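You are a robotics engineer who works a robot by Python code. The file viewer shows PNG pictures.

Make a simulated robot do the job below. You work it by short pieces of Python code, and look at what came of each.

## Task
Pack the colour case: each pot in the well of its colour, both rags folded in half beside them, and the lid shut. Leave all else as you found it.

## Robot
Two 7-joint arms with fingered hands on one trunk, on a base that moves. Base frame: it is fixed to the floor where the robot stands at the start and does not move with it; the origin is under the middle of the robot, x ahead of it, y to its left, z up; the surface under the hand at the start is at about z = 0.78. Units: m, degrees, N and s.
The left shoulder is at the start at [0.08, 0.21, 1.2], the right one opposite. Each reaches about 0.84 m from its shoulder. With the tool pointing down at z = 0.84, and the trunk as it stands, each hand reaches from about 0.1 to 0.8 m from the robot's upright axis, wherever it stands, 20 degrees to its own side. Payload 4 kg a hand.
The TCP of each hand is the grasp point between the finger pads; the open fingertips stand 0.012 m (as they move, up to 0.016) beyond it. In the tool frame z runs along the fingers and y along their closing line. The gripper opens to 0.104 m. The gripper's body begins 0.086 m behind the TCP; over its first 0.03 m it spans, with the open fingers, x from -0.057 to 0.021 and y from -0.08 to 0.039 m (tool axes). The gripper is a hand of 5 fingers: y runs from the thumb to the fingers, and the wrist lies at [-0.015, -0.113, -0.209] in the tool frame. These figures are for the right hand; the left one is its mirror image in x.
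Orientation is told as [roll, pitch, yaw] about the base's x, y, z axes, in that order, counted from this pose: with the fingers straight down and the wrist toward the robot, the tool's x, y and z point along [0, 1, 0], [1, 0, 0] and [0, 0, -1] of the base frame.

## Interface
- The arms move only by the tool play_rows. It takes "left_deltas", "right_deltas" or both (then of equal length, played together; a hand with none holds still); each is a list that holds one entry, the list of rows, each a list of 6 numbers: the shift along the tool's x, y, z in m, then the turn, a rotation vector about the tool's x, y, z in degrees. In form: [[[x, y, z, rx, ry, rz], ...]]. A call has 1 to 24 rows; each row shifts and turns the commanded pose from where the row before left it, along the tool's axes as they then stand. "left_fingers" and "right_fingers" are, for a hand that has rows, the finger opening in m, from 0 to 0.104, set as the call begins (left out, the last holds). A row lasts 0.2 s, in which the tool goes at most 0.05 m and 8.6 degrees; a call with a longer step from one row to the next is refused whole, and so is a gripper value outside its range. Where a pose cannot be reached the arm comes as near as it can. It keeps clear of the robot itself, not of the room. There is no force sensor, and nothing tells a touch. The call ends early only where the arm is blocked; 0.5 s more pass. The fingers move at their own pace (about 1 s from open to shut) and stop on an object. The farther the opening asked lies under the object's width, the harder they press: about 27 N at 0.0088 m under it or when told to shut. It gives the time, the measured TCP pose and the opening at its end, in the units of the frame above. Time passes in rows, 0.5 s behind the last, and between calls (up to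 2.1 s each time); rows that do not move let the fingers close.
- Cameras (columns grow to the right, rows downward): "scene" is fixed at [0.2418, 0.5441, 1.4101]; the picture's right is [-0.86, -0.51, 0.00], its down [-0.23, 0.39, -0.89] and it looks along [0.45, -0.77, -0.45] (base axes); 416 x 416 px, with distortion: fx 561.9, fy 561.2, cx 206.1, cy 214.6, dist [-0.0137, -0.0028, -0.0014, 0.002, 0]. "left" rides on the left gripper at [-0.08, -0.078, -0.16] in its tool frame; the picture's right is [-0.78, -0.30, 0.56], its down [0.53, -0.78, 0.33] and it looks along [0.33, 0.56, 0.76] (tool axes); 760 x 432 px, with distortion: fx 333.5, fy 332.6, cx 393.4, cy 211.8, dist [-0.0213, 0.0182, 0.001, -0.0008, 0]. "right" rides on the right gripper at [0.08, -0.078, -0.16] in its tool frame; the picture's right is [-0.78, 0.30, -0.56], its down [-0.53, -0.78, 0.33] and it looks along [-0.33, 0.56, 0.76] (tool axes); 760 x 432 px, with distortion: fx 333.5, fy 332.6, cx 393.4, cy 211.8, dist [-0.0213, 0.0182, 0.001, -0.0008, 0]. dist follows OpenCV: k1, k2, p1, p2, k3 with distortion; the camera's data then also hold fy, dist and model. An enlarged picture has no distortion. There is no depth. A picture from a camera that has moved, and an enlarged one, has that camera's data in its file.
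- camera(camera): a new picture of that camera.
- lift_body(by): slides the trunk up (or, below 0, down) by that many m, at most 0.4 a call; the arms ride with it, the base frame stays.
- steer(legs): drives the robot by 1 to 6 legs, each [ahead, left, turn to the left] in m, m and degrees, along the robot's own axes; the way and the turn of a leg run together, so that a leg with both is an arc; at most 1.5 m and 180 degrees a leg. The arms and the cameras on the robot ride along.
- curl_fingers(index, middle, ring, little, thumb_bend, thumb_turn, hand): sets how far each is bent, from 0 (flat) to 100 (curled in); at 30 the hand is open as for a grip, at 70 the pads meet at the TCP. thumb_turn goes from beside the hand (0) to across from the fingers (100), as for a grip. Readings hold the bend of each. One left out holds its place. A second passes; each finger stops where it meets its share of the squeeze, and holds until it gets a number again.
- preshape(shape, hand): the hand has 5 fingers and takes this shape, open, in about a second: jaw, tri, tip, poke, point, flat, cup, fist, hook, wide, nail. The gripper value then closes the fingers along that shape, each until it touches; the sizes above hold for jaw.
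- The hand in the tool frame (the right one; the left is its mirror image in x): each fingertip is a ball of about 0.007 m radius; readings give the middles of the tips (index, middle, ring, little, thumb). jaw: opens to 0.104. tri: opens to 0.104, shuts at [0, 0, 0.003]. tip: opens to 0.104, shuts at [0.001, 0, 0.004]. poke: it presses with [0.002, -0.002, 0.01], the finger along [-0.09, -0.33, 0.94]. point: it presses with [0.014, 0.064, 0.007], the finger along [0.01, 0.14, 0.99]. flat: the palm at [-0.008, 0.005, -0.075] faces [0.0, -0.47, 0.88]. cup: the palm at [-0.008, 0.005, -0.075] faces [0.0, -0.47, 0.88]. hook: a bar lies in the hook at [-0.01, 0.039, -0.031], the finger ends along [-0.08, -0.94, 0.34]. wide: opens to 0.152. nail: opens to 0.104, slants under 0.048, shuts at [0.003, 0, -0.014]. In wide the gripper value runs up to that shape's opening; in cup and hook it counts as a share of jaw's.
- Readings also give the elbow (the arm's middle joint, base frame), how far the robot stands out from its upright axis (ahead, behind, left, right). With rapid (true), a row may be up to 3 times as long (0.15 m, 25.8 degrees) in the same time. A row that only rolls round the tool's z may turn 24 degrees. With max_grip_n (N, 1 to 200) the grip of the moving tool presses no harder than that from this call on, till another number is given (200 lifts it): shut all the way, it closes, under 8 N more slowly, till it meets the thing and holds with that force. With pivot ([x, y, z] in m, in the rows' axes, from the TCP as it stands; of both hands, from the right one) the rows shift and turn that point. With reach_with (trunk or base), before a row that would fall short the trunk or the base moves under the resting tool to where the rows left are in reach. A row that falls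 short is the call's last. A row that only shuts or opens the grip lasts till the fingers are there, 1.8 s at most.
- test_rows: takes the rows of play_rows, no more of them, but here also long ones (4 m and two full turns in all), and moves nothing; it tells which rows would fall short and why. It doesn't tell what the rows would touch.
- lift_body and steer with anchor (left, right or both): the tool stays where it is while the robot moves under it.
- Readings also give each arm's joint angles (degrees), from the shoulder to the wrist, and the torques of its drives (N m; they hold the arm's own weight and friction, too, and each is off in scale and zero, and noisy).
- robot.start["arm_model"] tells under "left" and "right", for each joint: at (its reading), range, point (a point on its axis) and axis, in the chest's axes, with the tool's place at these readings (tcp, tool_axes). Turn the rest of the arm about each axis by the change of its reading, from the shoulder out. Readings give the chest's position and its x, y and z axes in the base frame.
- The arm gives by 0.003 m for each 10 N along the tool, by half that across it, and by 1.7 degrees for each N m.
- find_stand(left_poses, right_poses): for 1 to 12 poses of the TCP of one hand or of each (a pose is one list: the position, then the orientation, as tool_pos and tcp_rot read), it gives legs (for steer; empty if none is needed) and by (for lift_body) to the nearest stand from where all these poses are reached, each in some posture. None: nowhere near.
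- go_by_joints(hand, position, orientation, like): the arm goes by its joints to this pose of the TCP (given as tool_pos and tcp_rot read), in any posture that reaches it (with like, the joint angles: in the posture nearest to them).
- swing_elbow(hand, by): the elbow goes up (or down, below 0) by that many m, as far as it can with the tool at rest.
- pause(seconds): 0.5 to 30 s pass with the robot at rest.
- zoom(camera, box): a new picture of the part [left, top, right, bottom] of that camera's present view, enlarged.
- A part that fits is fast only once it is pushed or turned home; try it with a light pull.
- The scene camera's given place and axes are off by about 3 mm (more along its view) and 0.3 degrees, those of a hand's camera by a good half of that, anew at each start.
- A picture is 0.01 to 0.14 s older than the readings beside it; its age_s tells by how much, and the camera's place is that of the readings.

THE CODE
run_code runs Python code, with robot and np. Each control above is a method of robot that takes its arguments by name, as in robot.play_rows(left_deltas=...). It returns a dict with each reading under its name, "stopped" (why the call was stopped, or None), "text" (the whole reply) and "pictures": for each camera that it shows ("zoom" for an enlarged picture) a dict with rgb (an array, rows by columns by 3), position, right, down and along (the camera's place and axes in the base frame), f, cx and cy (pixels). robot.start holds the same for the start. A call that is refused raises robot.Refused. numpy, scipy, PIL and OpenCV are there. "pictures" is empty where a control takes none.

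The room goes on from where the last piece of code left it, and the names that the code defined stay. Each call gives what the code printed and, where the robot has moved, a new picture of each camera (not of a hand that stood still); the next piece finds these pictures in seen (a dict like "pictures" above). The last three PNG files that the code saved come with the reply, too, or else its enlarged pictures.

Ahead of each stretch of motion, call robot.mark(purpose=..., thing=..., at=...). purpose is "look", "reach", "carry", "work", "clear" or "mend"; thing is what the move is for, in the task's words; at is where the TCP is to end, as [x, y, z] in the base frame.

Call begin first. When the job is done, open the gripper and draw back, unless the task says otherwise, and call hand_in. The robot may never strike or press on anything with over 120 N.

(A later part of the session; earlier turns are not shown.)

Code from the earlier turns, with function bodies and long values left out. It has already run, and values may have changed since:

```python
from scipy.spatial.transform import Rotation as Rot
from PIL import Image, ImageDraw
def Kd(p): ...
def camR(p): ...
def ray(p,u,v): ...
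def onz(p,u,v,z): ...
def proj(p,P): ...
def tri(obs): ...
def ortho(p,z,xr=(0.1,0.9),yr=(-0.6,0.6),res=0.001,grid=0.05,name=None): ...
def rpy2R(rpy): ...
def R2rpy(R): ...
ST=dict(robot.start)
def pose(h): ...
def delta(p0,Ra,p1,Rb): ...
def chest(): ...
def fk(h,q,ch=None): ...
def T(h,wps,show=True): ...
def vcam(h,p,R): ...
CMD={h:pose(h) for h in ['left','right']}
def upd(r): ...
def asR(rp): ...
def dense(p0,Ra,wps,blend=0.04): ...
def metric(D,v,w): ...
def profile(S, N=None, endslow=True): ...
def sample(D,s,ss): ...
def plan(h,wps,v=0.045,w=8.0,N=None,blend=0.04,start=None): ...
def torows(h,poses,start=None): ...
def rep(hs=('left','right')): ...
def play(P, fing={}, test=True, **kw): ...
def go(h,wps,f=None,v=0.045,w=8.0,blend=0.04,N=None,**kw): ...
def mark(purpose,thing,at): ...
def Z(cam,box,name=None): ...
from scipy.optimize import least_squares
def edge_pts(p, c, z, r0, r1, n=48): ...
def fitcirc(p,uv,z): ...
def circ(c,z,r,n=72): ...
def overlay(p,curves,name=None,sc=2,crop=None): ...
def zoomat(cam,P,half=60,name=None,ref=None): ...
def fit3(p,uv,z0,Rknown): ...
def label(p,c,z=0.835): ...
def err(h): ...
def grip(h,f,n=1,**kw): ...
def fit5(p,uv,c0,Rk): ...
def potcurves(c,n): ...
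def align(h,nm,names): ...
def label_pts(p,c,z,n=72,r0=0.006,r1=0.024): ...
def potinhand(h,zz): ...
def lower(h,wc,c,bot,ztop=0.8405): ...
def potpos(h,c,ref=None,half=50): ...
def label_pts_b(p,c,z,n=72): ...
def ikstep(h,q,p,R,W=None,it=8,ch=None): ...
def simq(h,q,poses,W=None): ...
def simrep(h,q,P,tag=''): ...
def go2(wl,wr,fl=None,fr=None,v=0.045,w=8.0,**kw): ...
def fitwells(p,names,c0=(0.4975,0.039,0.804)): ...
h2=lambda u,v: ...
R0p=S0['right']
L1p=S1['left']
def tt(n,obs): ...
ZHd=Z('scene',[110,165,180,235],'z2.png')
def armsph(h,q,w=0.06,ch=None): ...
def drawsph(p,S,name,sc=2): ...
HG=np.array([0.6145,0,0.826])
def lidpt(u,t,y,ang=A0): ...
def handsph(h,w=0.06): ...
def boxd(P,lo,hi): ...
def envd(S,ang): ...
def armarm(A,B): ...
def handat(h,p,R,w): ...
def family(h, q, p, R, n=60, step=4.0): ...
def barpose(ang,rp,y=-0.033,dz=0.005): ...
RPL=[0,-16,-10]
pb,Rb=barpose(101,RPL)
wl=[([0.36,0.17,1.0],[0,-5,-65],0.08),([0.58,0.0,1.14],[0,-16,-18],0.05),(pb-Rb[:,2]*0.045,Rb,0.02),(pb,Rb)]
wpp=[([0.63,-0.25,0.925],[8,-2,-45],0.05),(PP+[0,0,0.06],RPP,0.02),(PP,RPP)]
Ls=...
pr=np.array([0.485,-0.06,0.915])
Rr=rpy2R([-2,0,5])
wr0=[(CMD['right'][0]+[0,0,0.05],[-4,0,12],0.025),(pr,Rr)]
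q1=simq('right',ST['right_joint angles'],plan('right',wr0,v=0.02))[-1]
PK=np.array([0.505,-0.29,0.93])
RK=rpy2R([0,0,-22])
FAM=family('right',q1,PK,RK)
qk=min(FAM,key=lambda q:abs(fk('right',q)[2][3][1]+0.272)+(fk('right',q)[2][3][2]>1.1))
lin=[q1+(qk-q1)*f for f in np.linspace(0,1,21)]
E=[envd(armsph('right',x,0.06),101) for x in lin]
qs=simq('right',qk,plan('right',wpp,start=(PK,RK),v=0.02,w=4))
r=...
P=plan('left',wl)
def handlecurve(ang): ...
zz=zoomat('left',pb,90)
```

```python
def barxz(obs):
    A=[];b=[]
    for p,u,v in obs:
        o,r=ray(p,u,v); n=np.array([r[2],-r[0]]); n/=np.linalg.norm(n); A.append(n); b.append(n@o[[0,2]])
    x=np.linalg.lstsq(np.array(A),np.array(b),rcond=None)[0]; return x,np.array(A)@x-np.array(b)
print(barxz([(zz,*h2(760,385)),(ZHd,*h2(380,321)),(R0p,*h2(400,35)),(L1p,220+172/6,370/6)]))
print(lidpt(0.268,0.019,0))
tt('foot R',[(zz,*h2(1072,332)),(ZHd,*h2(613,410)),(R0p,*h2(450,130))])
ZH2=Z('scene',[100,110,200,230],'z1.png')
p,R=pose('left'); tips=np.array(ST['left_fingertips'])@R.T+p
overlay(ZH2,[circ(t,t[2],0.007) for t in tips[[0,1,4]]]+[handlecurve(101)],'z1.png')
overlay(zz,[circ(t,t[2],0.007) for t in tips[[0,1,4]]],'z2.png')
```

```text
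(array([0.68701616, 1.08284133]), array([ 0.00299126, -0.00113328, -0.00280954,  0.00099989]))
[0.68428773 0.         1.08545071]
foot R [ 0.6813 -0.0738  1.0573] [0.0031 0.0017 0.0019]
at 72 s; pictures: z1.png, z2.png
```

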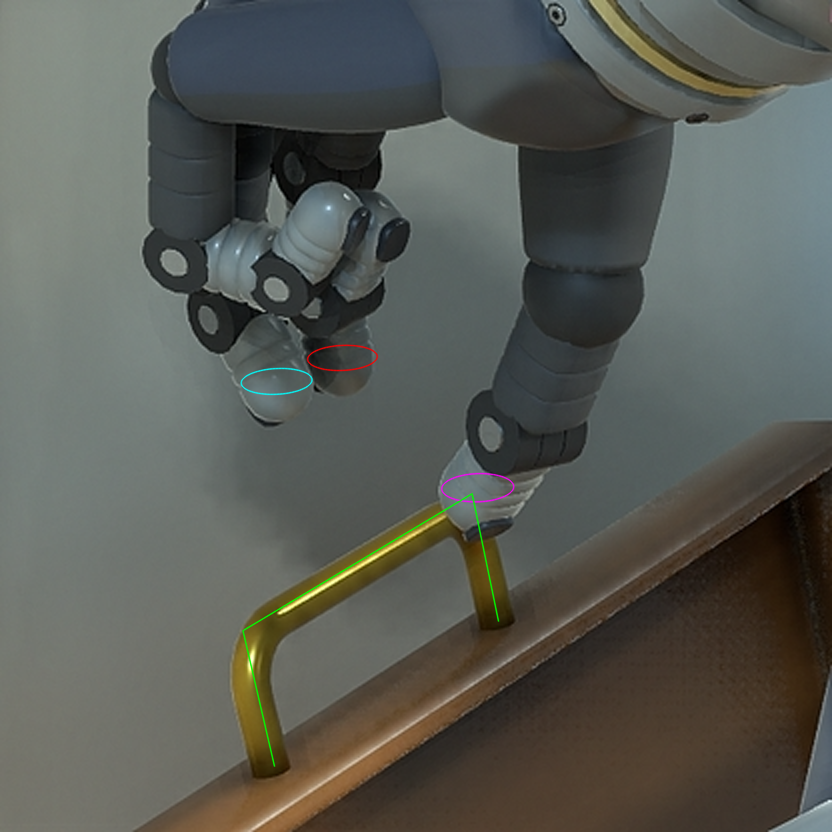

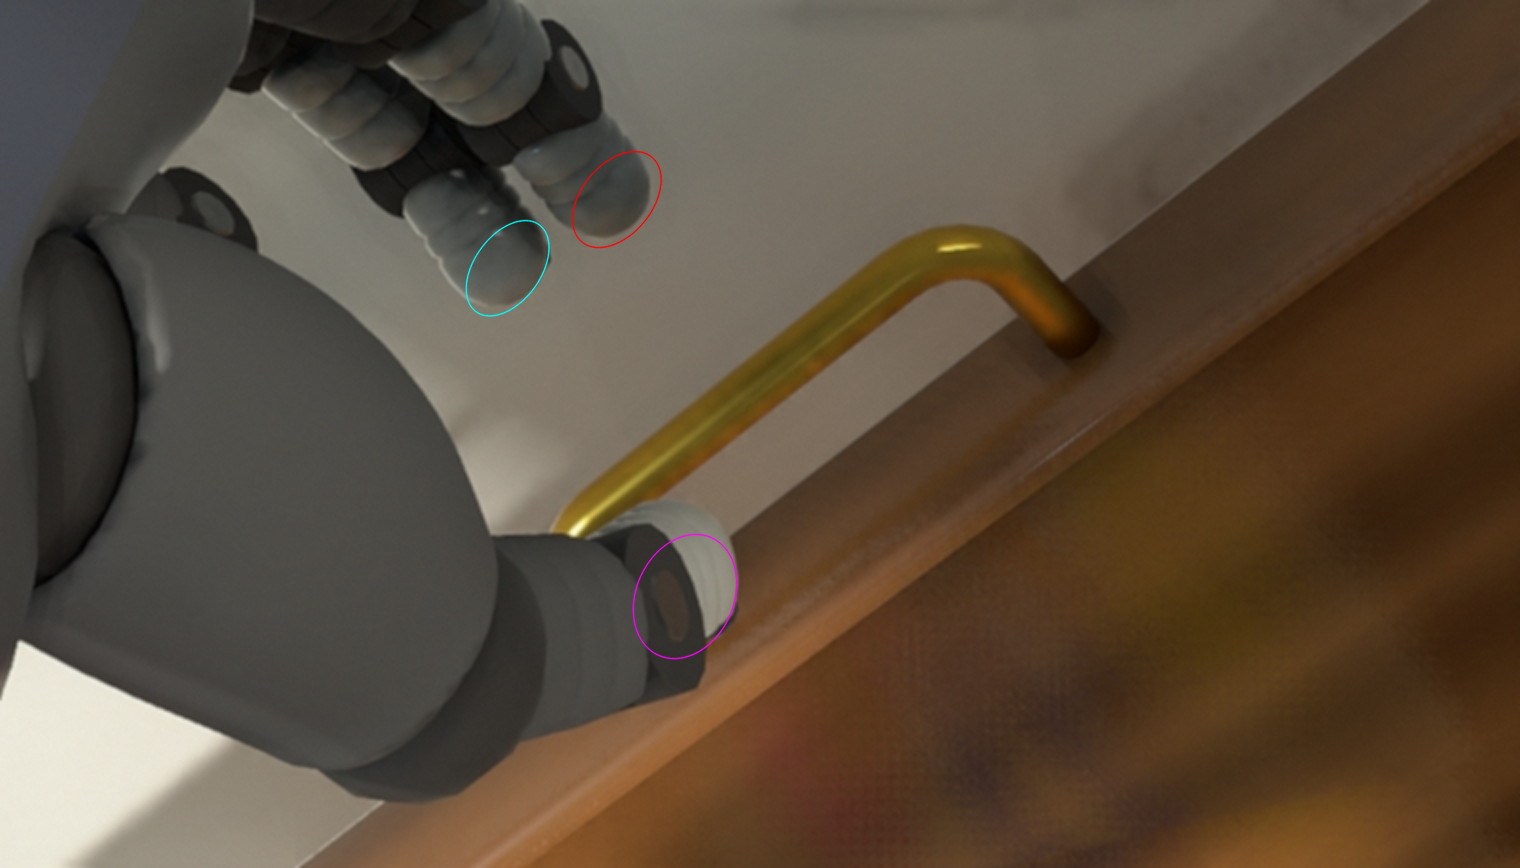

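```python
UB,TB=0.268,0.022
def barpose(ang,rp,y=-0.033,dz=0.005):
    R=rpy2R(rp); return lidpt(UB,TB,y,ang)+R@np.array([0,0,dz]),R
pb,Rb=barpose(101,RPL); eL=np.array([-0.0015,0,0.0015])
go('left',[(pb-eL,Rb)],v=0.02)
grip('left',0.0,max_grip_n=15); rep(['left'])
zz=zoomat('left',pb,70); overlay(zz,[handlecurve(101)],'z1.png')
ZH2=Z('scene',[100,140,190,230],'z2.png')
```

```text
left pos [ 0.689  -0.0312  1.0801] rpy [-0.1, -15.8, -10.2] w 0.0333 err [-0.0011  0.002   0.0015] elbow [0.3762, 0.2598, 1.1675] q [6.0, 85.6, -70.0, 63.4, 39.4, -67.4, 47.1]
grip left 0.0012 [[-0.0077, 0.0065, 0.0034], [0.0102, 0.0041, 0.0027], [0.0254, -0.0067, -0.061], [0.0356, -0.0081, -0.0668], [-0.0013, -0.0082, 0.0023]] [70.0, 71.0, 99.0, 100.0, 69.0, 100.0] None
left pos [ 0.6889 -0.0302  1.0766] rpy [-0.1, -16.0, -10.0] w 0.0012 err [-0.0012  0.003  -0.002 ] elbow [0.3757, 0.2615, 1.1652] q [6.2, 85.2, -70.3, 63.9, 38.7, -67.1, 47.8]
at 75 s; pictures: scene, left, z1.png, z2.png
```

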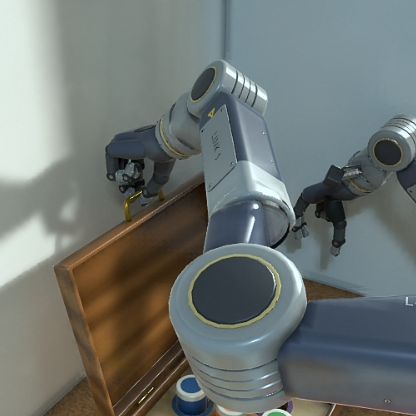

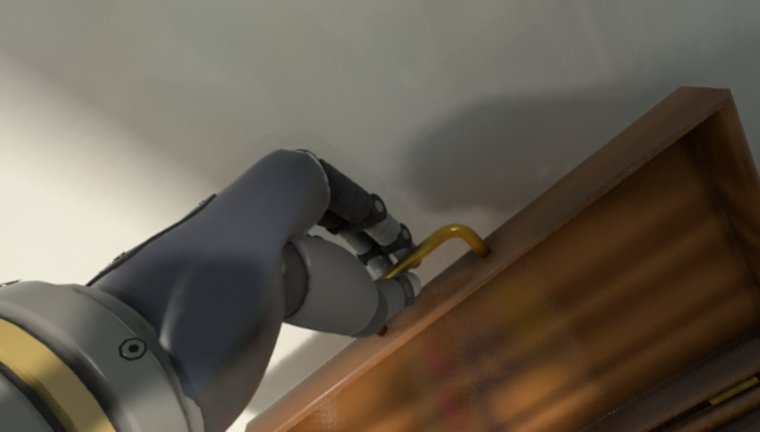

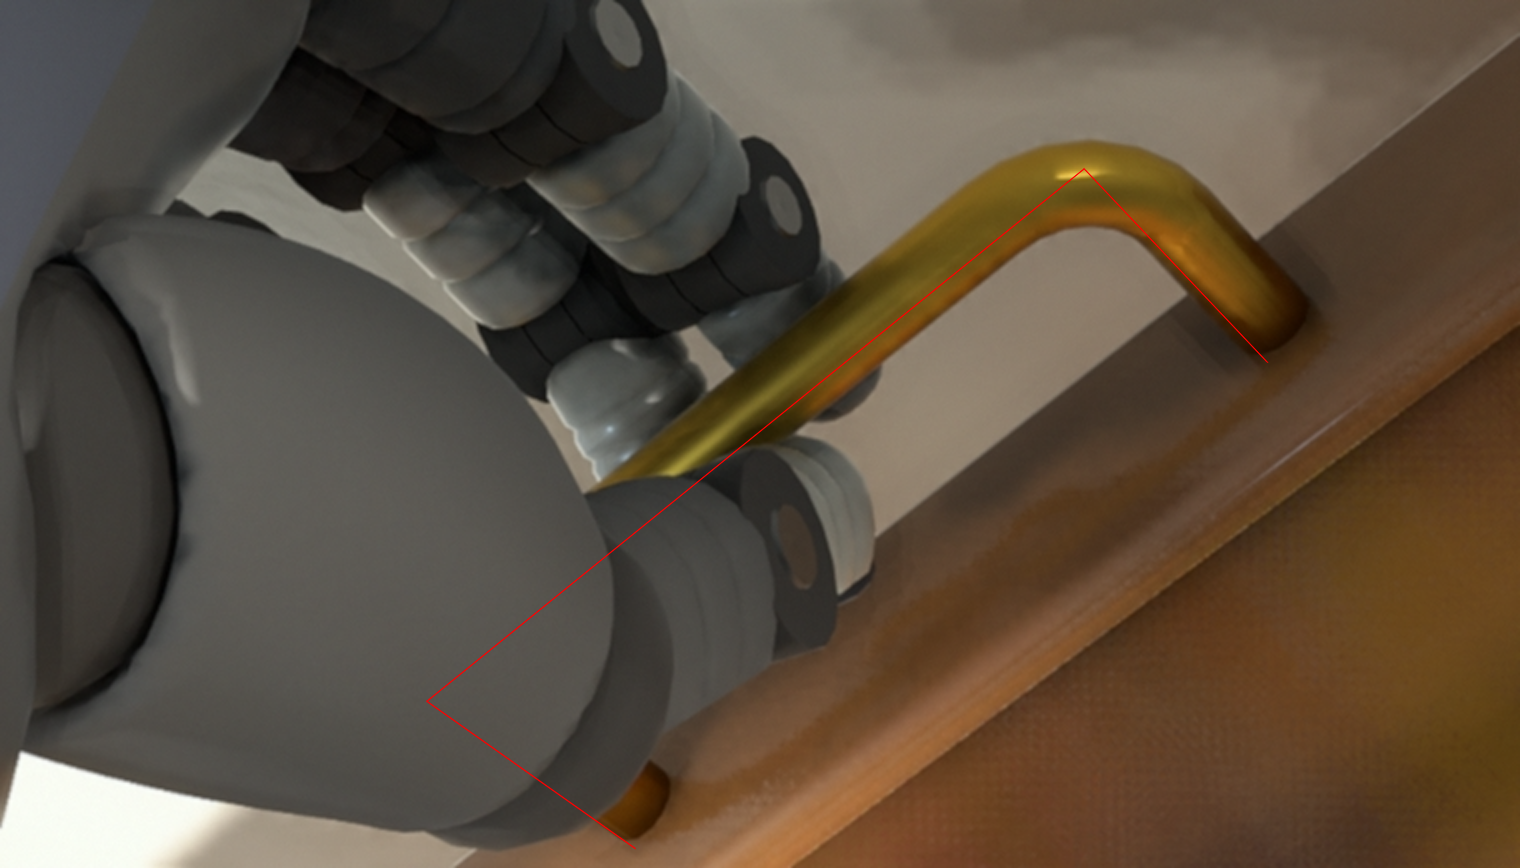

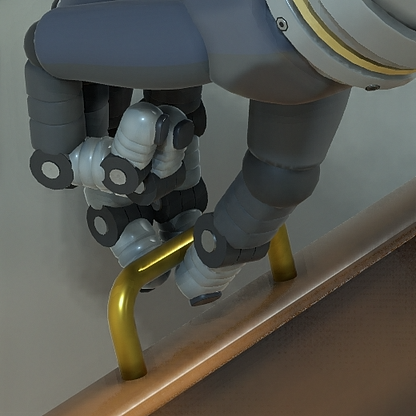

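```python
def arc(a0,a1,dz=0.009,e=np.array([-0.001,0.002,0.001]),rp=RPL,y=-0.031,step=4):
    n=max(2,int(abs(a1-a0)/step)+1)
    return [(barpose(a,rp,y,dz)[0]-e,rpy2R(rp),0.0) for a in np.linspace(a0,a1,n)[1:]]
mark('work','lid',barpose(14,RPL)[0])
go('left',arc(101,14),v=0.026)
print(ST['left_fingertips'])
for cam in ('right',): S6r=robot.camera(camera=cam)['pictures'][cam]; Image.fromarray(S6r['rgb']).save('z1.png')
```

```text
left pos [ 0.3587 -0.0344  0.9049] rpy [-0.2, -16.5, -10.2] w 0.0002 err [-0.0045 -0.001   0.0024] elbow [0.3348, 0.2772, 1.0532] q [10.5, 60.0, -108.0, 120.7, 2.6, -102.3, 97.6]
[[-0.0084, 0.0046, 0.0028], [0.0085, 0.0008, 0.0008], [0.0246, -0.004, -0.0648], [0.0366, -0.0044, -0.0715], [0.0007, -0.0033, 0.0005]]
at 79 s; pictures: scene, left, z1.png
```

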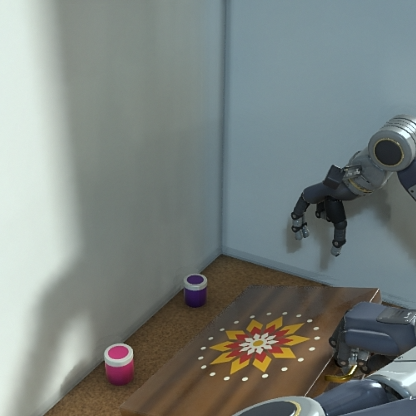

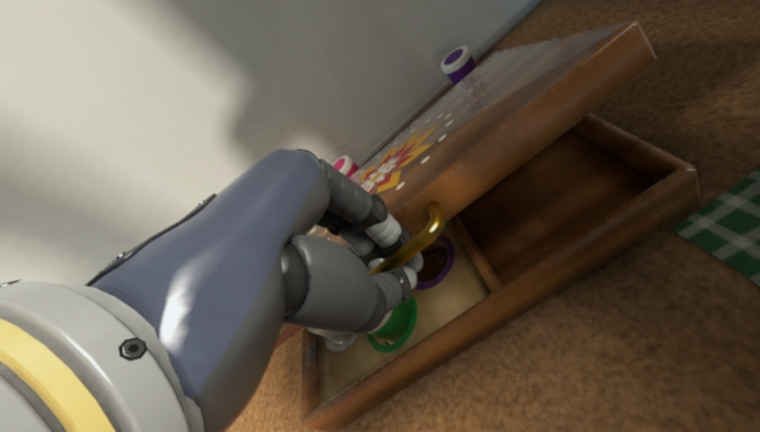

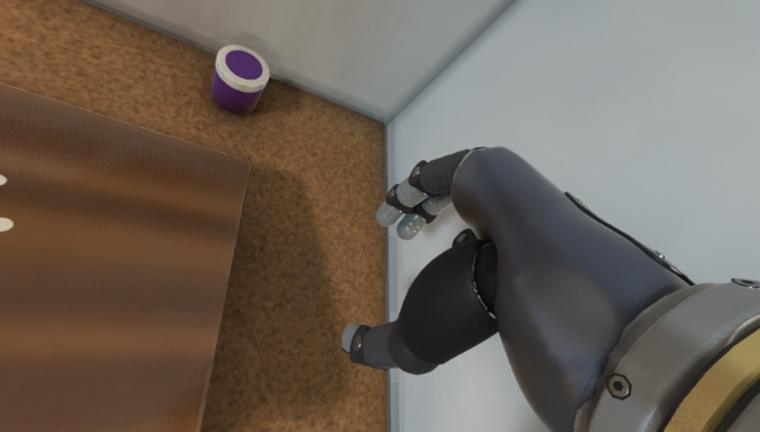

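```python
S6=dict(seen)
c0=onz(S6['scene'],118,352,0.835); print(c0)
xk,zk=potpos('scene',c0,S6['scene'],35)
xp,zp_=potpos('scene',(0.70,-0.202),S6['scene'],35)
xp2,zp2=potpos('right',(0.70,-0.202),S6r,40)
print('pink from left',onz(S6['left'],343,164,0.835))
def casecurves(dx=0,dy=0): return [np.array([(0.378+dx,-0.208+dy,z),(0.378+dx,0.144+dy,z),(0.611+dx,0.144+dy,z),(0.611+dx,-0.208+dy,z),(0.378+dx,-0.208+dy,z)]) for z in (0.783,0.824)]
def lidcurve(a): return np.array([lidpt(0.003,0.031,-0.208,a),lidpt(0.239,0.031,-0.208,a),lidpt(0.239,0.031,0.144,a),lidpt(0.003,0.031,0.144,a),lidpt(0.003,0.031,-0.208,a)])
overlay(S6['left'],casecurves()+[lidcurve(14),handlecurve(14)],'z1.png')
overlay(S6['scene'],[lidcurve(14)],'z2.png')
```

```text
[0.69922607 0.03057473 0.835     ]
[0.6987 0.0309 0.0158] 0.037 [0.6933 0.037  0.8418]
[ 0.7022 -0.202   0.0158] 0.017 [ 0.6977 -0.1946  0.8407]
[ 0.7005 -0.204   0.0156] 0.028 [ 0.7012 -0.204   0.8343]
pink from left [0.68728777 0.01861999 0.835     ]
at 79 s; pictures: z1.png, z2.png
```

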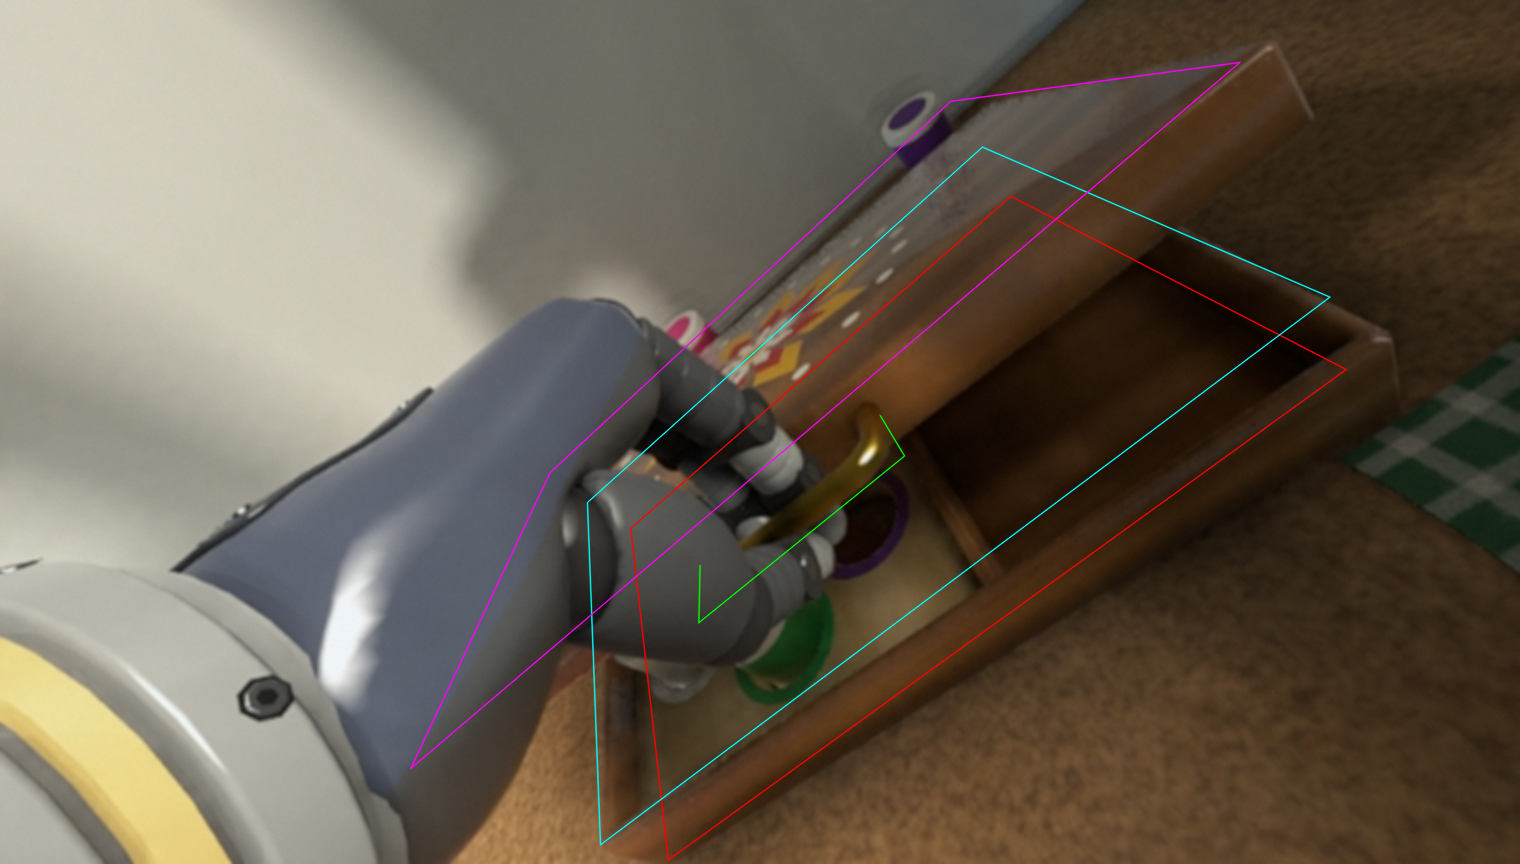

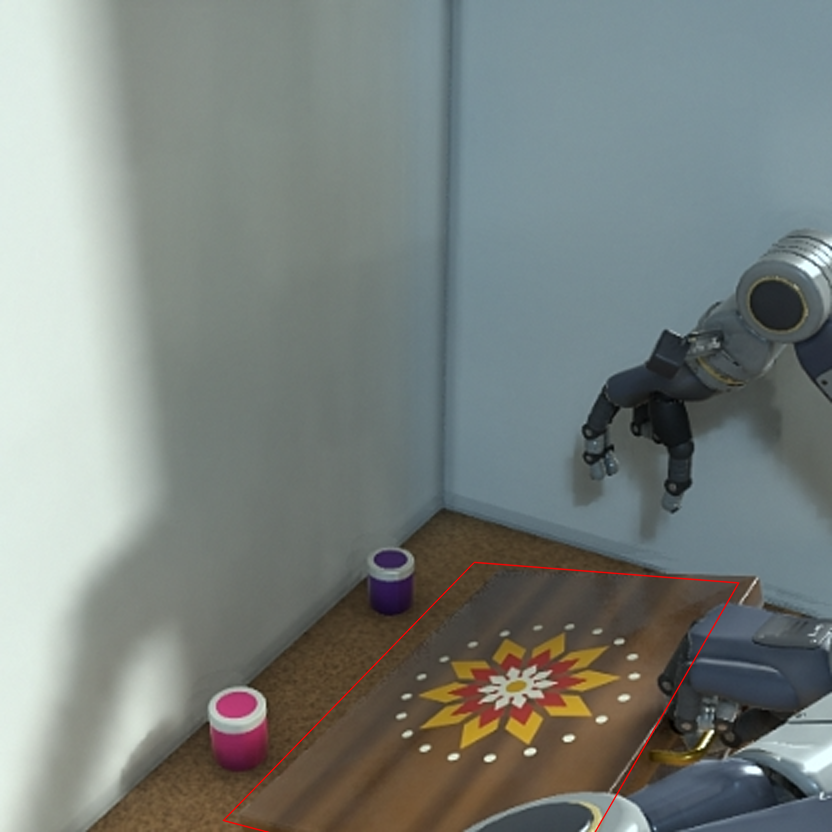

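```python
Za=Z('left',[520,10,760,250],'z1.png')
Zb=Z('left',[280,200,560,432],'z2.png')
Zc=Z('right',[0,40,320,432],'z3.png')
print(ST['left_joint torques'])
```

```text
[0.77, 11.74, 6.52, 2.0, -2.05, -0.33, 0.09]
at 79 s; pictures: z1.png, z2.png, z3.png
```

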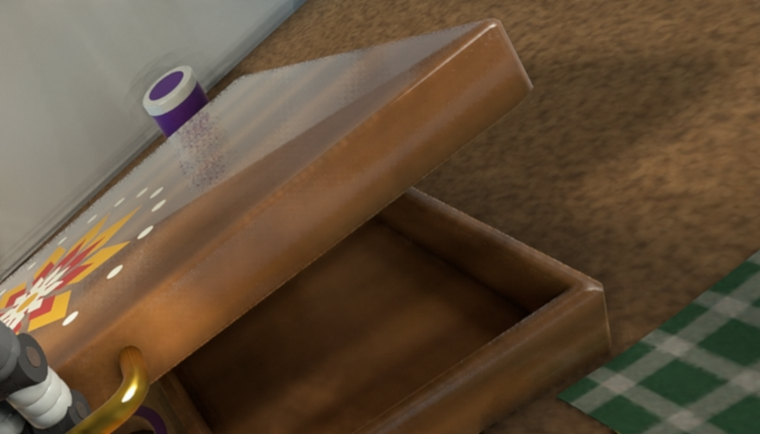

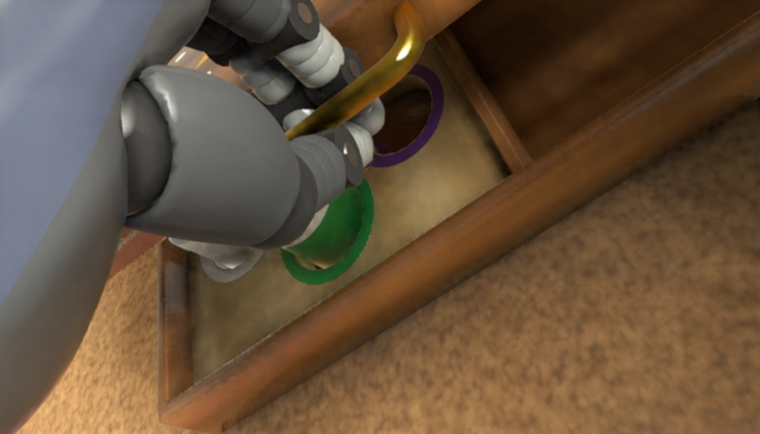

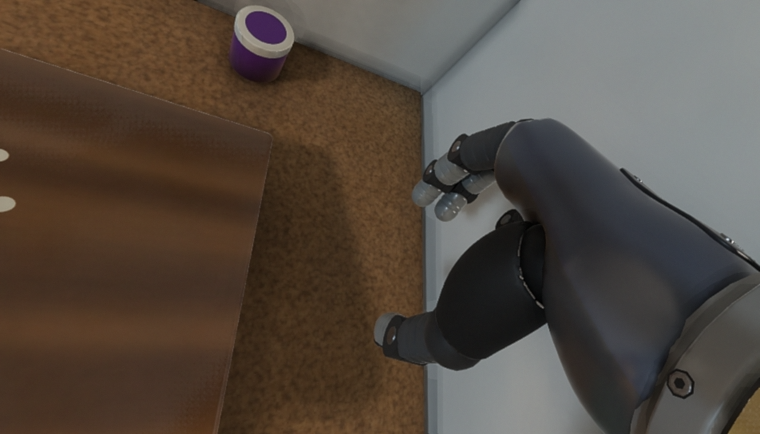

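```python
print('near right top',onz(Za,603,286,0.824).round(4),'bottom',onz(Za,611,355,0.783).round(4))
print('near left top',onz(Zb,160,415,0.824).round(4),'divider',onz(Zb,521,166,0.817).round(4))
print('lid back right top',tri([(Zc,272,136),(Za,243,75),(S6['scene'],251,286)]))
print('lid front right top',tri([(Za,497,19),(S6['scene'],379,288.5)]))
ortho(S6['left'],0.804,xr=(0.3,0.55),yr=(-0.25,0.18),res=0.0004,grid=0.02,name='z1.png')
ortho(S6['left'],0.783,xr=(0.25,0.5),yr=(-0.32,0.18),res=0.0004,grid=0.02,name='z2.png')
```

```text
near right top [ 0.3536 -0.2041  0.824 ] bottom [ 0.3534 -0.2031  0.783 ]
near left top [0.3765 0.1409 0.824 ] divider [ 0.3733 -0.0613  0.817 ]
lid back right top (array([ 0.59711276, -0.22042608,  0.84732391]), [0.0007660475459479727, 0.0008789913284683655, 0.0014773486031780367])
lid front right top (array([ 0.37537661, -0.20649223,  0.92363388]), [0.0005898491547706369, 0.0005898491547705779])
at 79 s; pictures: z1.png, z2.png
```

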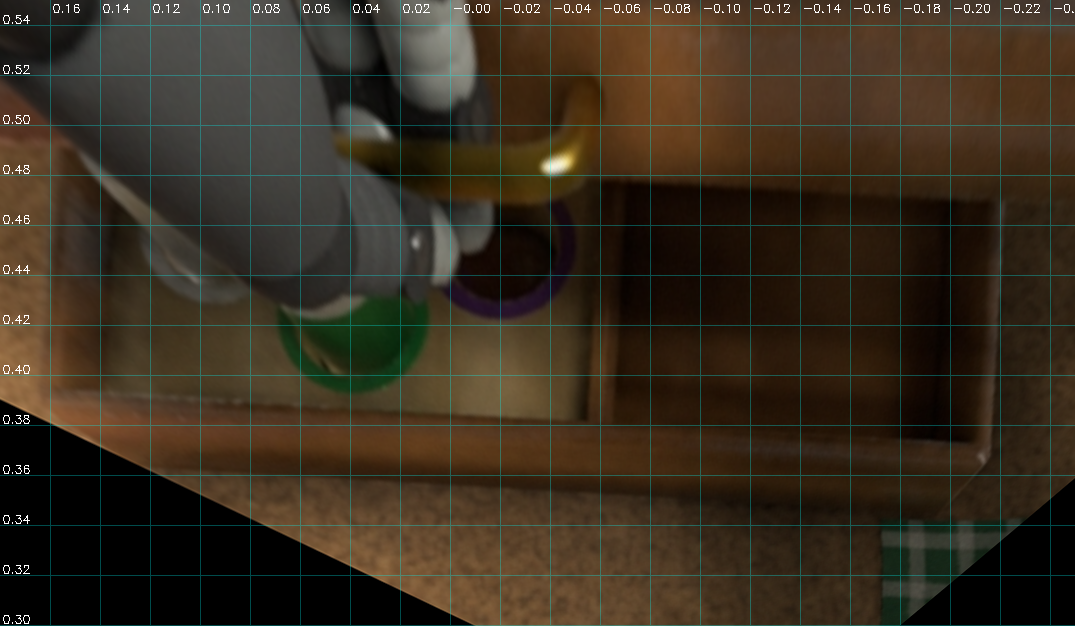

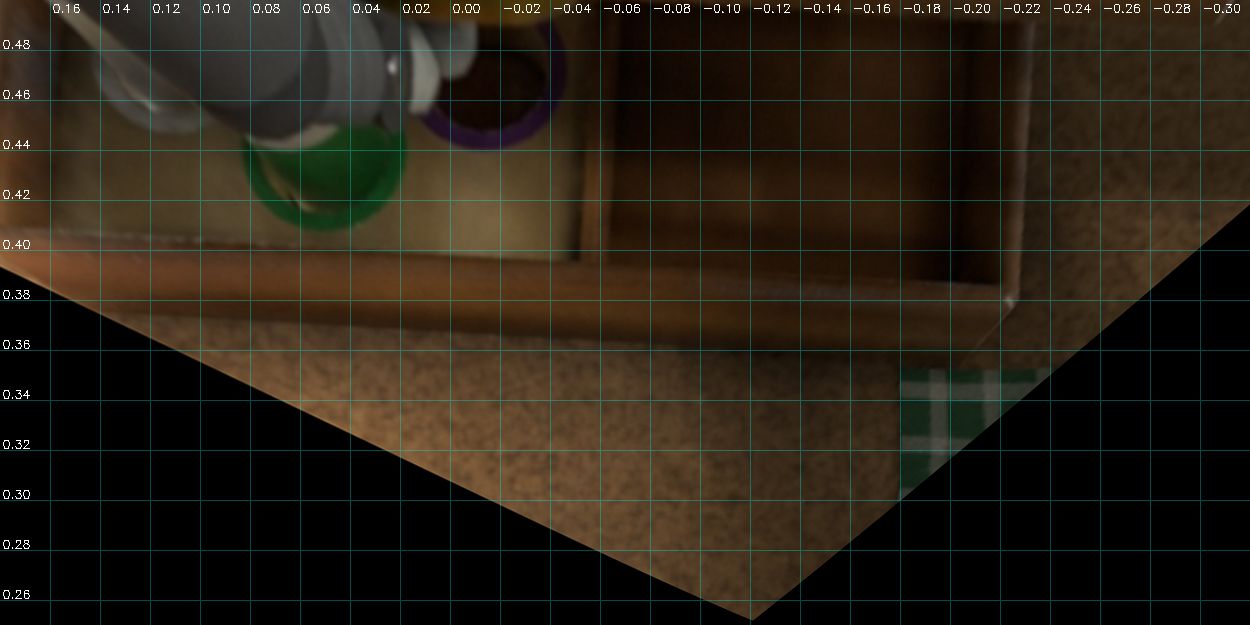

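```python
CP=np.array([0.,0.,0.]); CC=np.array([0.495,-0.032,0.])
def cw(P,cp=None):
    cp=CP if cp is None else cp
    return (np.array(P,float)-CC)@Rot.from_euler('z',cp[2],degrees=True).as_matrix().T+CC+[cp[0],cp[1],0]
def wc_(P,cp=None):
    cp=CP if cp is None else cp
    return (np.array(P,float)-CC-[cp[0],cp[1],0])@Rot.from_euler('z',cp[2],degrees=True).as_matrix()+CC
def res(x):
    cp=x[:3];a=x[3];t=x[4]; o=[]
    for p,uv,P in [(Za,(603,286),(0.379,-0.207,0.823)),(Zb,(160,415),(0.379,0.143,0.823)),(Za,(497,19),lidpt(0.238,t,-0.207,a)),(Za,(532,88),lidpt(0.238,0.001,-0.207,a)),(Zc,(272,136),lidpt(0.004,t,-0.207,a)),(Za,(243,75),lidpt(0.004,t,-0.207,a)),(S6['scene'],(251,286),lidpt(0.004,t,-0.207,a)),(S6['scene'],(379,288.5),lidpt(0.238,t,-0.207,a)),(S6['scene'],(121,407),lidpt(0.004,t,0.143,a)),(Za,(130,352),lidpt(0.239,0.02,-0.0725,a))]:
        O,r=ray(p,*uv); d=cw(P,cp)-O; o+=list(d-r*(d@r))
    return np.array(o)
r=least_squares(res,[-0.01,0,-3,19,0.028],x_scale=[.001,.001,1,1,.001]); print(r.x.round(4),np.linalg.norm(r.fun.reshape(-1,3),axis=1).round(4))
CP=r.x[:3].copy(); ANG=r.x[3]
bar=cw(lidpt(UB,TB,-0.033,ANG)); p,R=pose('left'); print('bar',bar.round(4),'in tool',(R.T@(bar-p)).round(4))
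overlay(S6['left'],[cw(c) for c in casecurves()+[lidcurve(ANG),handlecurve(ANG)]],'z1.png')
def envd(S,ang):
    P=S[:,:3]; r=S[:,3]; a=np.radians(ang); Q=wc_(P); D=Q-HG
    L=np.c_[-D[:,0]*np.cos(a)+D[:,2]*np.sin(a),Q[:,1],D[:,0]*np.sin(a)+D[:,2]*np.cos(a)]
    o={'back':0.749-P[:,0],'right':P[:,1]+0.386,'table':np.where(P[:,0]>0.07,P[:,2]-0.783,1),'case':boxd(Q,(0.377,-0.208,0.78),(0.612,0.145,0.825)),'lid':boxd(L,(0.002,-0.208,0),(0.239,0.145,0.031))}
    return {k:round(float((v-r).min()),3) for k,v in o.items()}
Ls=armsph('left',ST['left_joint angles'],0)
PKK=np.array([0.699,0.031,0.824])
for rp in ([-18,0,75],[-20,-5,60],[-15,-10,60],[-20,0,90]):
    print(rp)
    for q in family('right',ST['right_joint angles'],PKK,rpy2R(rp))[::8]:
        S=armsph('right',q,0.058); print('  ',q.round(0),fk('right',q)[2][3].round(3),envd(S,ANG),armarm(S,Ls))
```

```text
[-1.24000e-02 -5.70000e-03 -3.24540e+00  1.81115e+01  2.41000e-02] [0.0024 0.0015 0.0016 0.002  0.0009 0.0013 0.0028 0.0023 0.0011 0.0044]
bar [ 0.3544 -0.0314  0.9302] in tool [ 0.0021  0.0026 -0.0257]
[-18, 0, 75]
   [ -20.   79.  145.   15. -101.  -42.  -96.] [ 0.353 -0.101  1.16 ] {'back': 0.007, 'right': 0.144, 'table': 0.027, 'case': 0.07, 'lid': 0.046} 0.062
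   [-22.  77. 123.  15. -79. -45. -96.] [ 0.344 -0.087  1.144] {'back': 0.007, 'right': 0.147, 'table': 0.027, 'case': 0.07, 'lid': 0.046} 0.048
   [-23.  74. 100.  15. -57. -48. -94.] [ 0.336 -0.08   1.122] {'back': 0.007, 'right': 0.148, 'table': 0.027, 'case': 0.07, 'lid': 0.046} 0.032
   [-23.  71.  77.  15. -35. -51. -91.] [ 0.329 -0.084  1.098] {'back': 0.007, 'right': 0.147, 'table': 0.027, 'case': 0.07, 'lid': 0.046} 0.017
   [-21.  68.  53.  15. -14. -52. -88.] [ 0.326 -0.096  1.078] {'back': 0.007, 'right': 0.145, 'table': 0.027, 'case': 0.07, 'lid': 0.046} 0.008
   [-19.  66.  29.  15.   6. -52. -84.] [ 0.327 -0.116  1.063] {'back': 0.007, 'right': 0.141, 'table': 0.027, 'case': 0.07, 'lid': 0.046} 0.007
   [-16.  65.   5.  15.  27. -51. -80.] [ 0.331 -0.138  1.057] {'back': 0.007, 'right': 0.136, 'table': 0.027, 'case': 0.07, 'lid': 0.046} 0.016
   [-12.  66. -19.  15.  47. -49. -77.] [ 0.337 -0.161  1.059] {'back': 0.007, 'right': 0.132, 'table': 0.027, 'case': 0.07, 'lid': 0.046} 0.03
   [-10.  67. -43.  15.  68. -47. -75.] [ 0.346 -0.18   1.07 ] {'back': 0.007, 'right': 0.128, 'table': 0.027, 'case': 0.07, 'lid': 0.046} 0.046
   [ -8.  70. -66.  15.  90. -44. -74.] [ 0.355 -0.192  1.088] {'back': 0.007, 'right': 0.123, 'table': 0.027, 'case': 0.07, 'lid': 0.046} 0.06
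   [ -7.  72. -88.  15. 113. -41. -75.] [ 0.363 -0.197  1.109] {'back': 0.007, 'right': 0.124, 'table': 0.027, 'case': 0.07, 'lid': 0.046} 0.07
   [  -7.   75. -109.   15.  136.  -39.  -77.] [ 0.369 -0.193  1.131] {'back': 0.007, 'right': 0.123, 'table': 0.027, 'case': 0.07, 'lid': 0.046} 0.077
   [  -9.   78. -130.   15.  160.  -37.  -81.] [ 0.372 -0.181  1.149] {'back': 0.007, 'right': 0.128, 'table': 0.027, 'case': 0.07, 'lid': 0.046} 0.08
[-20, -5, 60]
   [ -27.   85.  146.   34.  -83.  -27. -104.] [ 0.339 -0.065  1.189] {'back': 0.008, 'right': 0.155, 'table': 0.027, 'case': 0.057, 'lid': 0.033} 0.057
   [ -32.   80.  124.   34.  -63.  -34. -100.] [ 0.319 -0.039  1.158] {'back': 0.008, 'right': 0.161, 'table': 0.027, 'case': 0.057, 'lid': 0.033} 0.018
   [-35.  73. 100.  34. -45. -40. -93.] [ 0.302 -0.031  1.116] {'back': 0.008, 'right': 0.164, 'table': 0.027, 'case': 0.057, 'lid': 0.033} -0.014
   [-35.  66.  76.  34. -27. -44. -85.] [ 0.289 -0.041  1.073] {'back': 0.008, 'right': 0.161, 'table': 0.027, 'case': 0.057, 'lid': 0.033} -0.039
   [-31.  59.  52.  34. -11. -47. -75.] [ 0.284 -0.067  1.038] {'back': 0.008, 'right': 0.155, 'table': 0.027, 'case': 0.057, 'lid': 0.033} -0.038
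   [-25.  55.  26.  34.   5. -47. -66.] [ 0.287 -0.103  1.015] {'back': 0.008, 'right': 0.146, 'table': 0.027, 'case': 0.057, 'lid': 0.033} -0.032
   [-18.  54.   1.  34.  20. -46. -58.] [ 0.297 -0.142  1.007] {'back': 0.008, 'right': 0.136, 'table': 0.027, 'case': 0.057, 'lid': 0.033} -0.008
   [-10.  55. -25.  34.  35. -43. -50.] [ 0.311 -0.179  1.014] {'back': 0.008, 'right': 0.127, 'table': 0.027, 'case': 0.057, 'lid': 0.033} 0.021
   [ -4.  59. -50.  34.  51. -38. -42.] [ 0.328 -0.211  1.035] {'back': 0.008, 'right': 0.101, 'table': 0.027, 'case': 0.057, 'lid': 0.033} 0.049
   [ -0.  65. -74.  34.  69. -32. -36.] [ 0.347 -0.23   1.069] {'back': 0.008, 'right': 0.087, 'table': 0.027, 'case': 0.057, 'lid': 0.033} 0.07
   [  0.  72. -97.  34.  89. -25. -34.] [ 0.363 -0.234  1.109] {'back': 0.008, 'right': 0.085, 'table': 0.027, 'case': 0.057, 'lid': 0.033} 0.085
   [  -1.   78. -117.   34.  113.  -19.  -37.] [ 0.372 -0.222  1.146] {'back': 0.008, 'right': 0.092, 'table': 0.027, 'case': 0.057, 'lid': 0.033} 0.095
   [  -4.   82. -132.   34.  138.  -15.  -46.] [ 0.376 -0.204  1.171] {'back': 0.008, 'right': 0.106, 'table': 0.027, 'case': 0.057, 'lid': 0.033} 0.098
   [  -7.   84. -145.   34.  164.  -14.  -60.] [ 0.376 -0.186  1.187] {'back': 0.008, 'right': 0.123, 'table': 0.027, 'case': 0.057, 'lid': 0.033} 0.099
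[-15, -10, 60]
   [ -24.   83.  146.   32.  -75.  -33. -108.] [ 0.346 -0.078  1.181] {'back': 0.006, 'right': 0.151, 'table': 0.024, 'case': 0.058, 'lid': 0.034} 0.062
   [ -29.   78.  123.   32.  -55.  -39. -104.] [ 0.327 -0.053  1.15 ] {'back': 0.006, 'right': 0.157, 'table': 0.024, 'case': 0.058, 'lid': 0.034} 0.027
   [-32.  72. 100.  32. -36. -44. -96.] [ 0.31  -0.045  1.11 ] {'back': 0.006, 'right': 0.159, 'table': 0.024, 'case': 0.058, 'lid': 0.034} -0.007
   [-31.  65.  76.  32. -18. -48. -88.] [ 0.298 -0.055  1.069] {'back': 0.006, 'right': 0.157, 'table': 0.024, 'case': 0.058, 'lid': 0.034} -0.027
   [-28.  59.  51.  32.  -1. -49. -79.] [ 0.292 -0.08   1.036] {'back': 0.006, 'right': 0.151, 'table': 0.024, 'case': 0.058, 'lid': 0.034} -0.032
   [-22.  55.  26.  32.  15. -48. -71.] [ 0.293 -0.115  1.015] {'back': 0.006, 'right': 0.142, 'table': 0.024, 'case': 0.058, 'lid': 0.034} -0.023
   [-15.  54.   0.  32.  31. -46. -63.] [ 0.3   -0.152  1.007] {'back': 0.006, 'right': 0.133, 'table': 0.024, 'case': 0.058, 'lid': 0.034} 0.0
   [ -8.  55. -25.  32.  47. -42. -56.] [ 0.312 -0.189  1.014] {'back': 0.006, 'right': 0.119, 'table': 0.024, 'case': 0.058, 'lid': 0.034} 0.028
   [ -2.  59. -50.  32.  65. -37. -51.] [ 0.328 -0.22   1.034] {'back': 0.006, 'right': 0.092, 'table': 0.024, 'case': 0.058, 'lid': 0.034} 0.054
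   [  2.  64. -73.  32.  84. -31. -48.] [ 0.344 -0.239  1.066] {'back': 0.006, 'right': 0.078, 'table': 0.024, 'case': 0.058, 'lid': 0.034} 0.073
   [  2.  70. -95.  32. 106. -25. -49.] [ 0.359 -0.244  1.102] {'back': 0.006, 'right': 0.076, 'table': 0.024, 'case': 0.058, 'lid': 0.034} 0.087
   [   1.   76. -113.   32.  131.  -20.  -56.] [ 0.369 -0.236  1.133] {'back': 0.006, 'right': 0.079, 'table': 0.024, 'case': 0.058, 'lid': 0.034} 0.095
   [  -1.   79. -127.   32.  156.  -17.  -67.] [ 0.374 -0.222  1.157] {'back': 0.006, 'right': 0.09, 'table': 0.024, 'case': 0.058, 'lid': 0.034} 0.098
[-20, 0, 90]
   [ -12.   72.  -28.    4.   68.  -54. -101.] [ 0.352 -0.163  1.089] {'back': 0.02, 'right': 0.132, 'table': 0.029, 'case': 0.062, 'lid': 0.04} 0.047
at 79 s; pictures: z1.png
```

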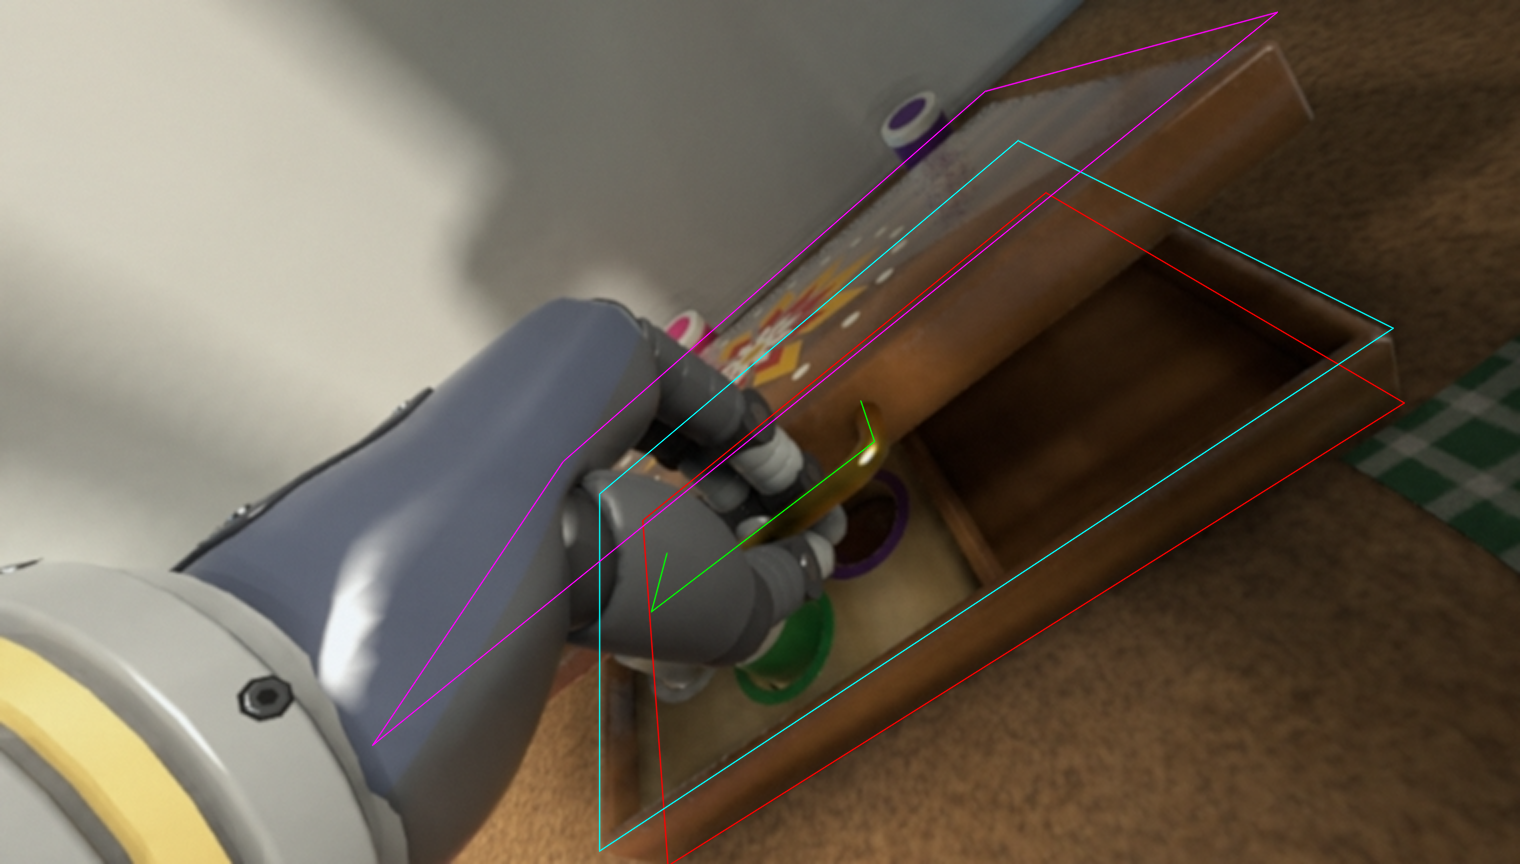

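```python
def chk(h,wps,ang,w=0.058,q=None,start=None,other=None,tag=''):
    q=ST[h+'_joint angles'] if q is None else q
    P=plan(h,wps,v=0.02,w=4,start=start); qs=simq(h,q,P)
    o='left' if h=='right' else 'right'; Os=armsph(o,ST[o+'_joint angles'],0.02) if other is None else other
    SS=[armsph(h,x,w) for x in qs]; E=[envd(S,ang) for S in SS]; e={k:min(x[k] for x in E) for k in E[0]}
    print(tag,qs[-1].round(0),'elbow',fk(h,qs[-1])[2][3].round(2),e,'arms',min(armarm(S,Os) for S in SS),'miss',max(np.linalg.norm(fk(h,x)[0]-p[0]) for x,p in zip(qs,P)).round(3))
    return qs[-1],P[-1]
for rp in ([-24,-3,70],[-28,0,72],[-24,0,80],[-26,-6,62],[-30,-4,68]):
    wk=[([0.61,-0.2,0.95],[-12,-3,20],0.08),([0.685,0.015,0.915],rp,0.03),(PKK+[-0.002,0,0.05],rp,0.01),(PKK,rp)]
    chk('right',wk,ANG,tag=str(rp)); print(envd(handat('right',PKK,rpy2R(rp),0.058),ANG))
    print(robot.test_rows(right_deltas=[torows('right',plan('right',wk))])['text'].split('\n')[0])
```

```text
[-24, -3, 70] [ -7.  57. -33.  32.  48. -43. -63.] elbow [ 0.32 -0.19  1.02] {'back': 0.012, 'right': 0.026, 'table': 0.028, 'case': 0.061, 'lid': 0.033} arms 0.033 miss 0.0
{'back': 0.012, 'right': 0.271, 'table': 0.028, 'case': 0.061, 'lid': 0.033}
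every row is in reach
[-28, 0, 72] [ -7.  57. -36.  34.  44. -42. -62.] elbow [ 0.32 -0.19  1.02] {'back': 0.016, 'right': 0.026, 'table': 0.026, 'case': 0.06, 'lid': 0.027} arms 0.033 miss 0.0
{'back': 0.016, 'right': 0.281, 'table': 0.026, 'case': 0.06, 'lid': 0.027}
every row is in reach
[-24, 0, 80] [ -9.  62. -31.  23.  56. -47. -80.] elbow [ 0.33 -0.18  1.04] {'back': 0.014, 'right': 0.026, 'table': 0.027, 'case': 0.068, 'lid': 0.041} arms 0.035 miss 0.0
{'back': 0.014, 'right': 0.263, 'table': 0.027, 'case': 0.068, 'lid': 0.041}
every row is in reach
[-26, -6, 62] [ -6.  53. -36.  39.  36. -38. -46.] elbow [ 0.31 -0.2   1.01] {'back': 0.014, 'right': 0.026, 'table': 0.027, 'case': 0.053, 'lid': 0.021} arms 0.032 miss 0.0
{'back': 0.014, 'right': 0.282, 'table': 0.027, 'case': 0.053, 'lid': 0.021}
every row is in reach
[-30, -4, 68] [ -5.  53. -38.  39.  40. -37. -54.] elbow [ 0.31 -0.2   1.01] {'back': 0.018, 'right': 0.026, 'table': 0.028, 'case': 0.054, 'lid': 0.013} arms 0.035 miss 0.0
{'back': 0.018, 'right': 0.28, 'table': 0.028, 'case': 0.054, 'lid': 0.013}
every row is in reach
at 79 s; pictures: scene
```

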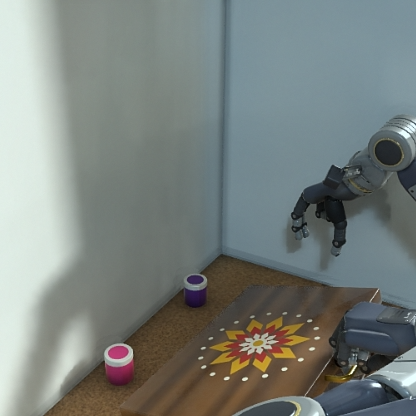

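```python
RPK=[-24,-2,72]
mark('reach','pink pot',PKK)
go('right',[([0.61,-0.2,0.95],[-12,-3,20],0.08),([0.685,0.015,0.915],RPK,0.03),(PKK+[-0.002,0,0.05],RPK)])
xk2,zz=potpos('right',PKK[:2],half=70)
print(envd(armsph('right',ST['right_joint angles']),ANG),ST['right_fingertips'])
```

```text
right pos [0.6971 0.0303 0.8747] rpy [-23.8, -2.0, 72.0] w 0.0603 err [ 0.0001 -0.0007  0.0007] elbow [0.3277, -0.2003, 1.0242] q [-4.7, 57.9, -32.5, 42.1, 43.7, -52.7, -58.8]
[0.6927 0.0269 0.0153] 0.021 [0.6958 0.0275 0.832 ]
{'back': 0.018, 'right': 0.108, 'table': 0.081, 'case': 0.087, 'lid': 0.041} [[0.0092, 0.0368, 0.0044], [-0.009, 0.0374, 0.004], [-0.0249, -0.0071, -0.0559], [-0.0362, -0.0079, -0.0618], [-0.0009, -0.0379, 0.0026]]
at 83 s; pictures: scene, right, 195_zoom.png
```

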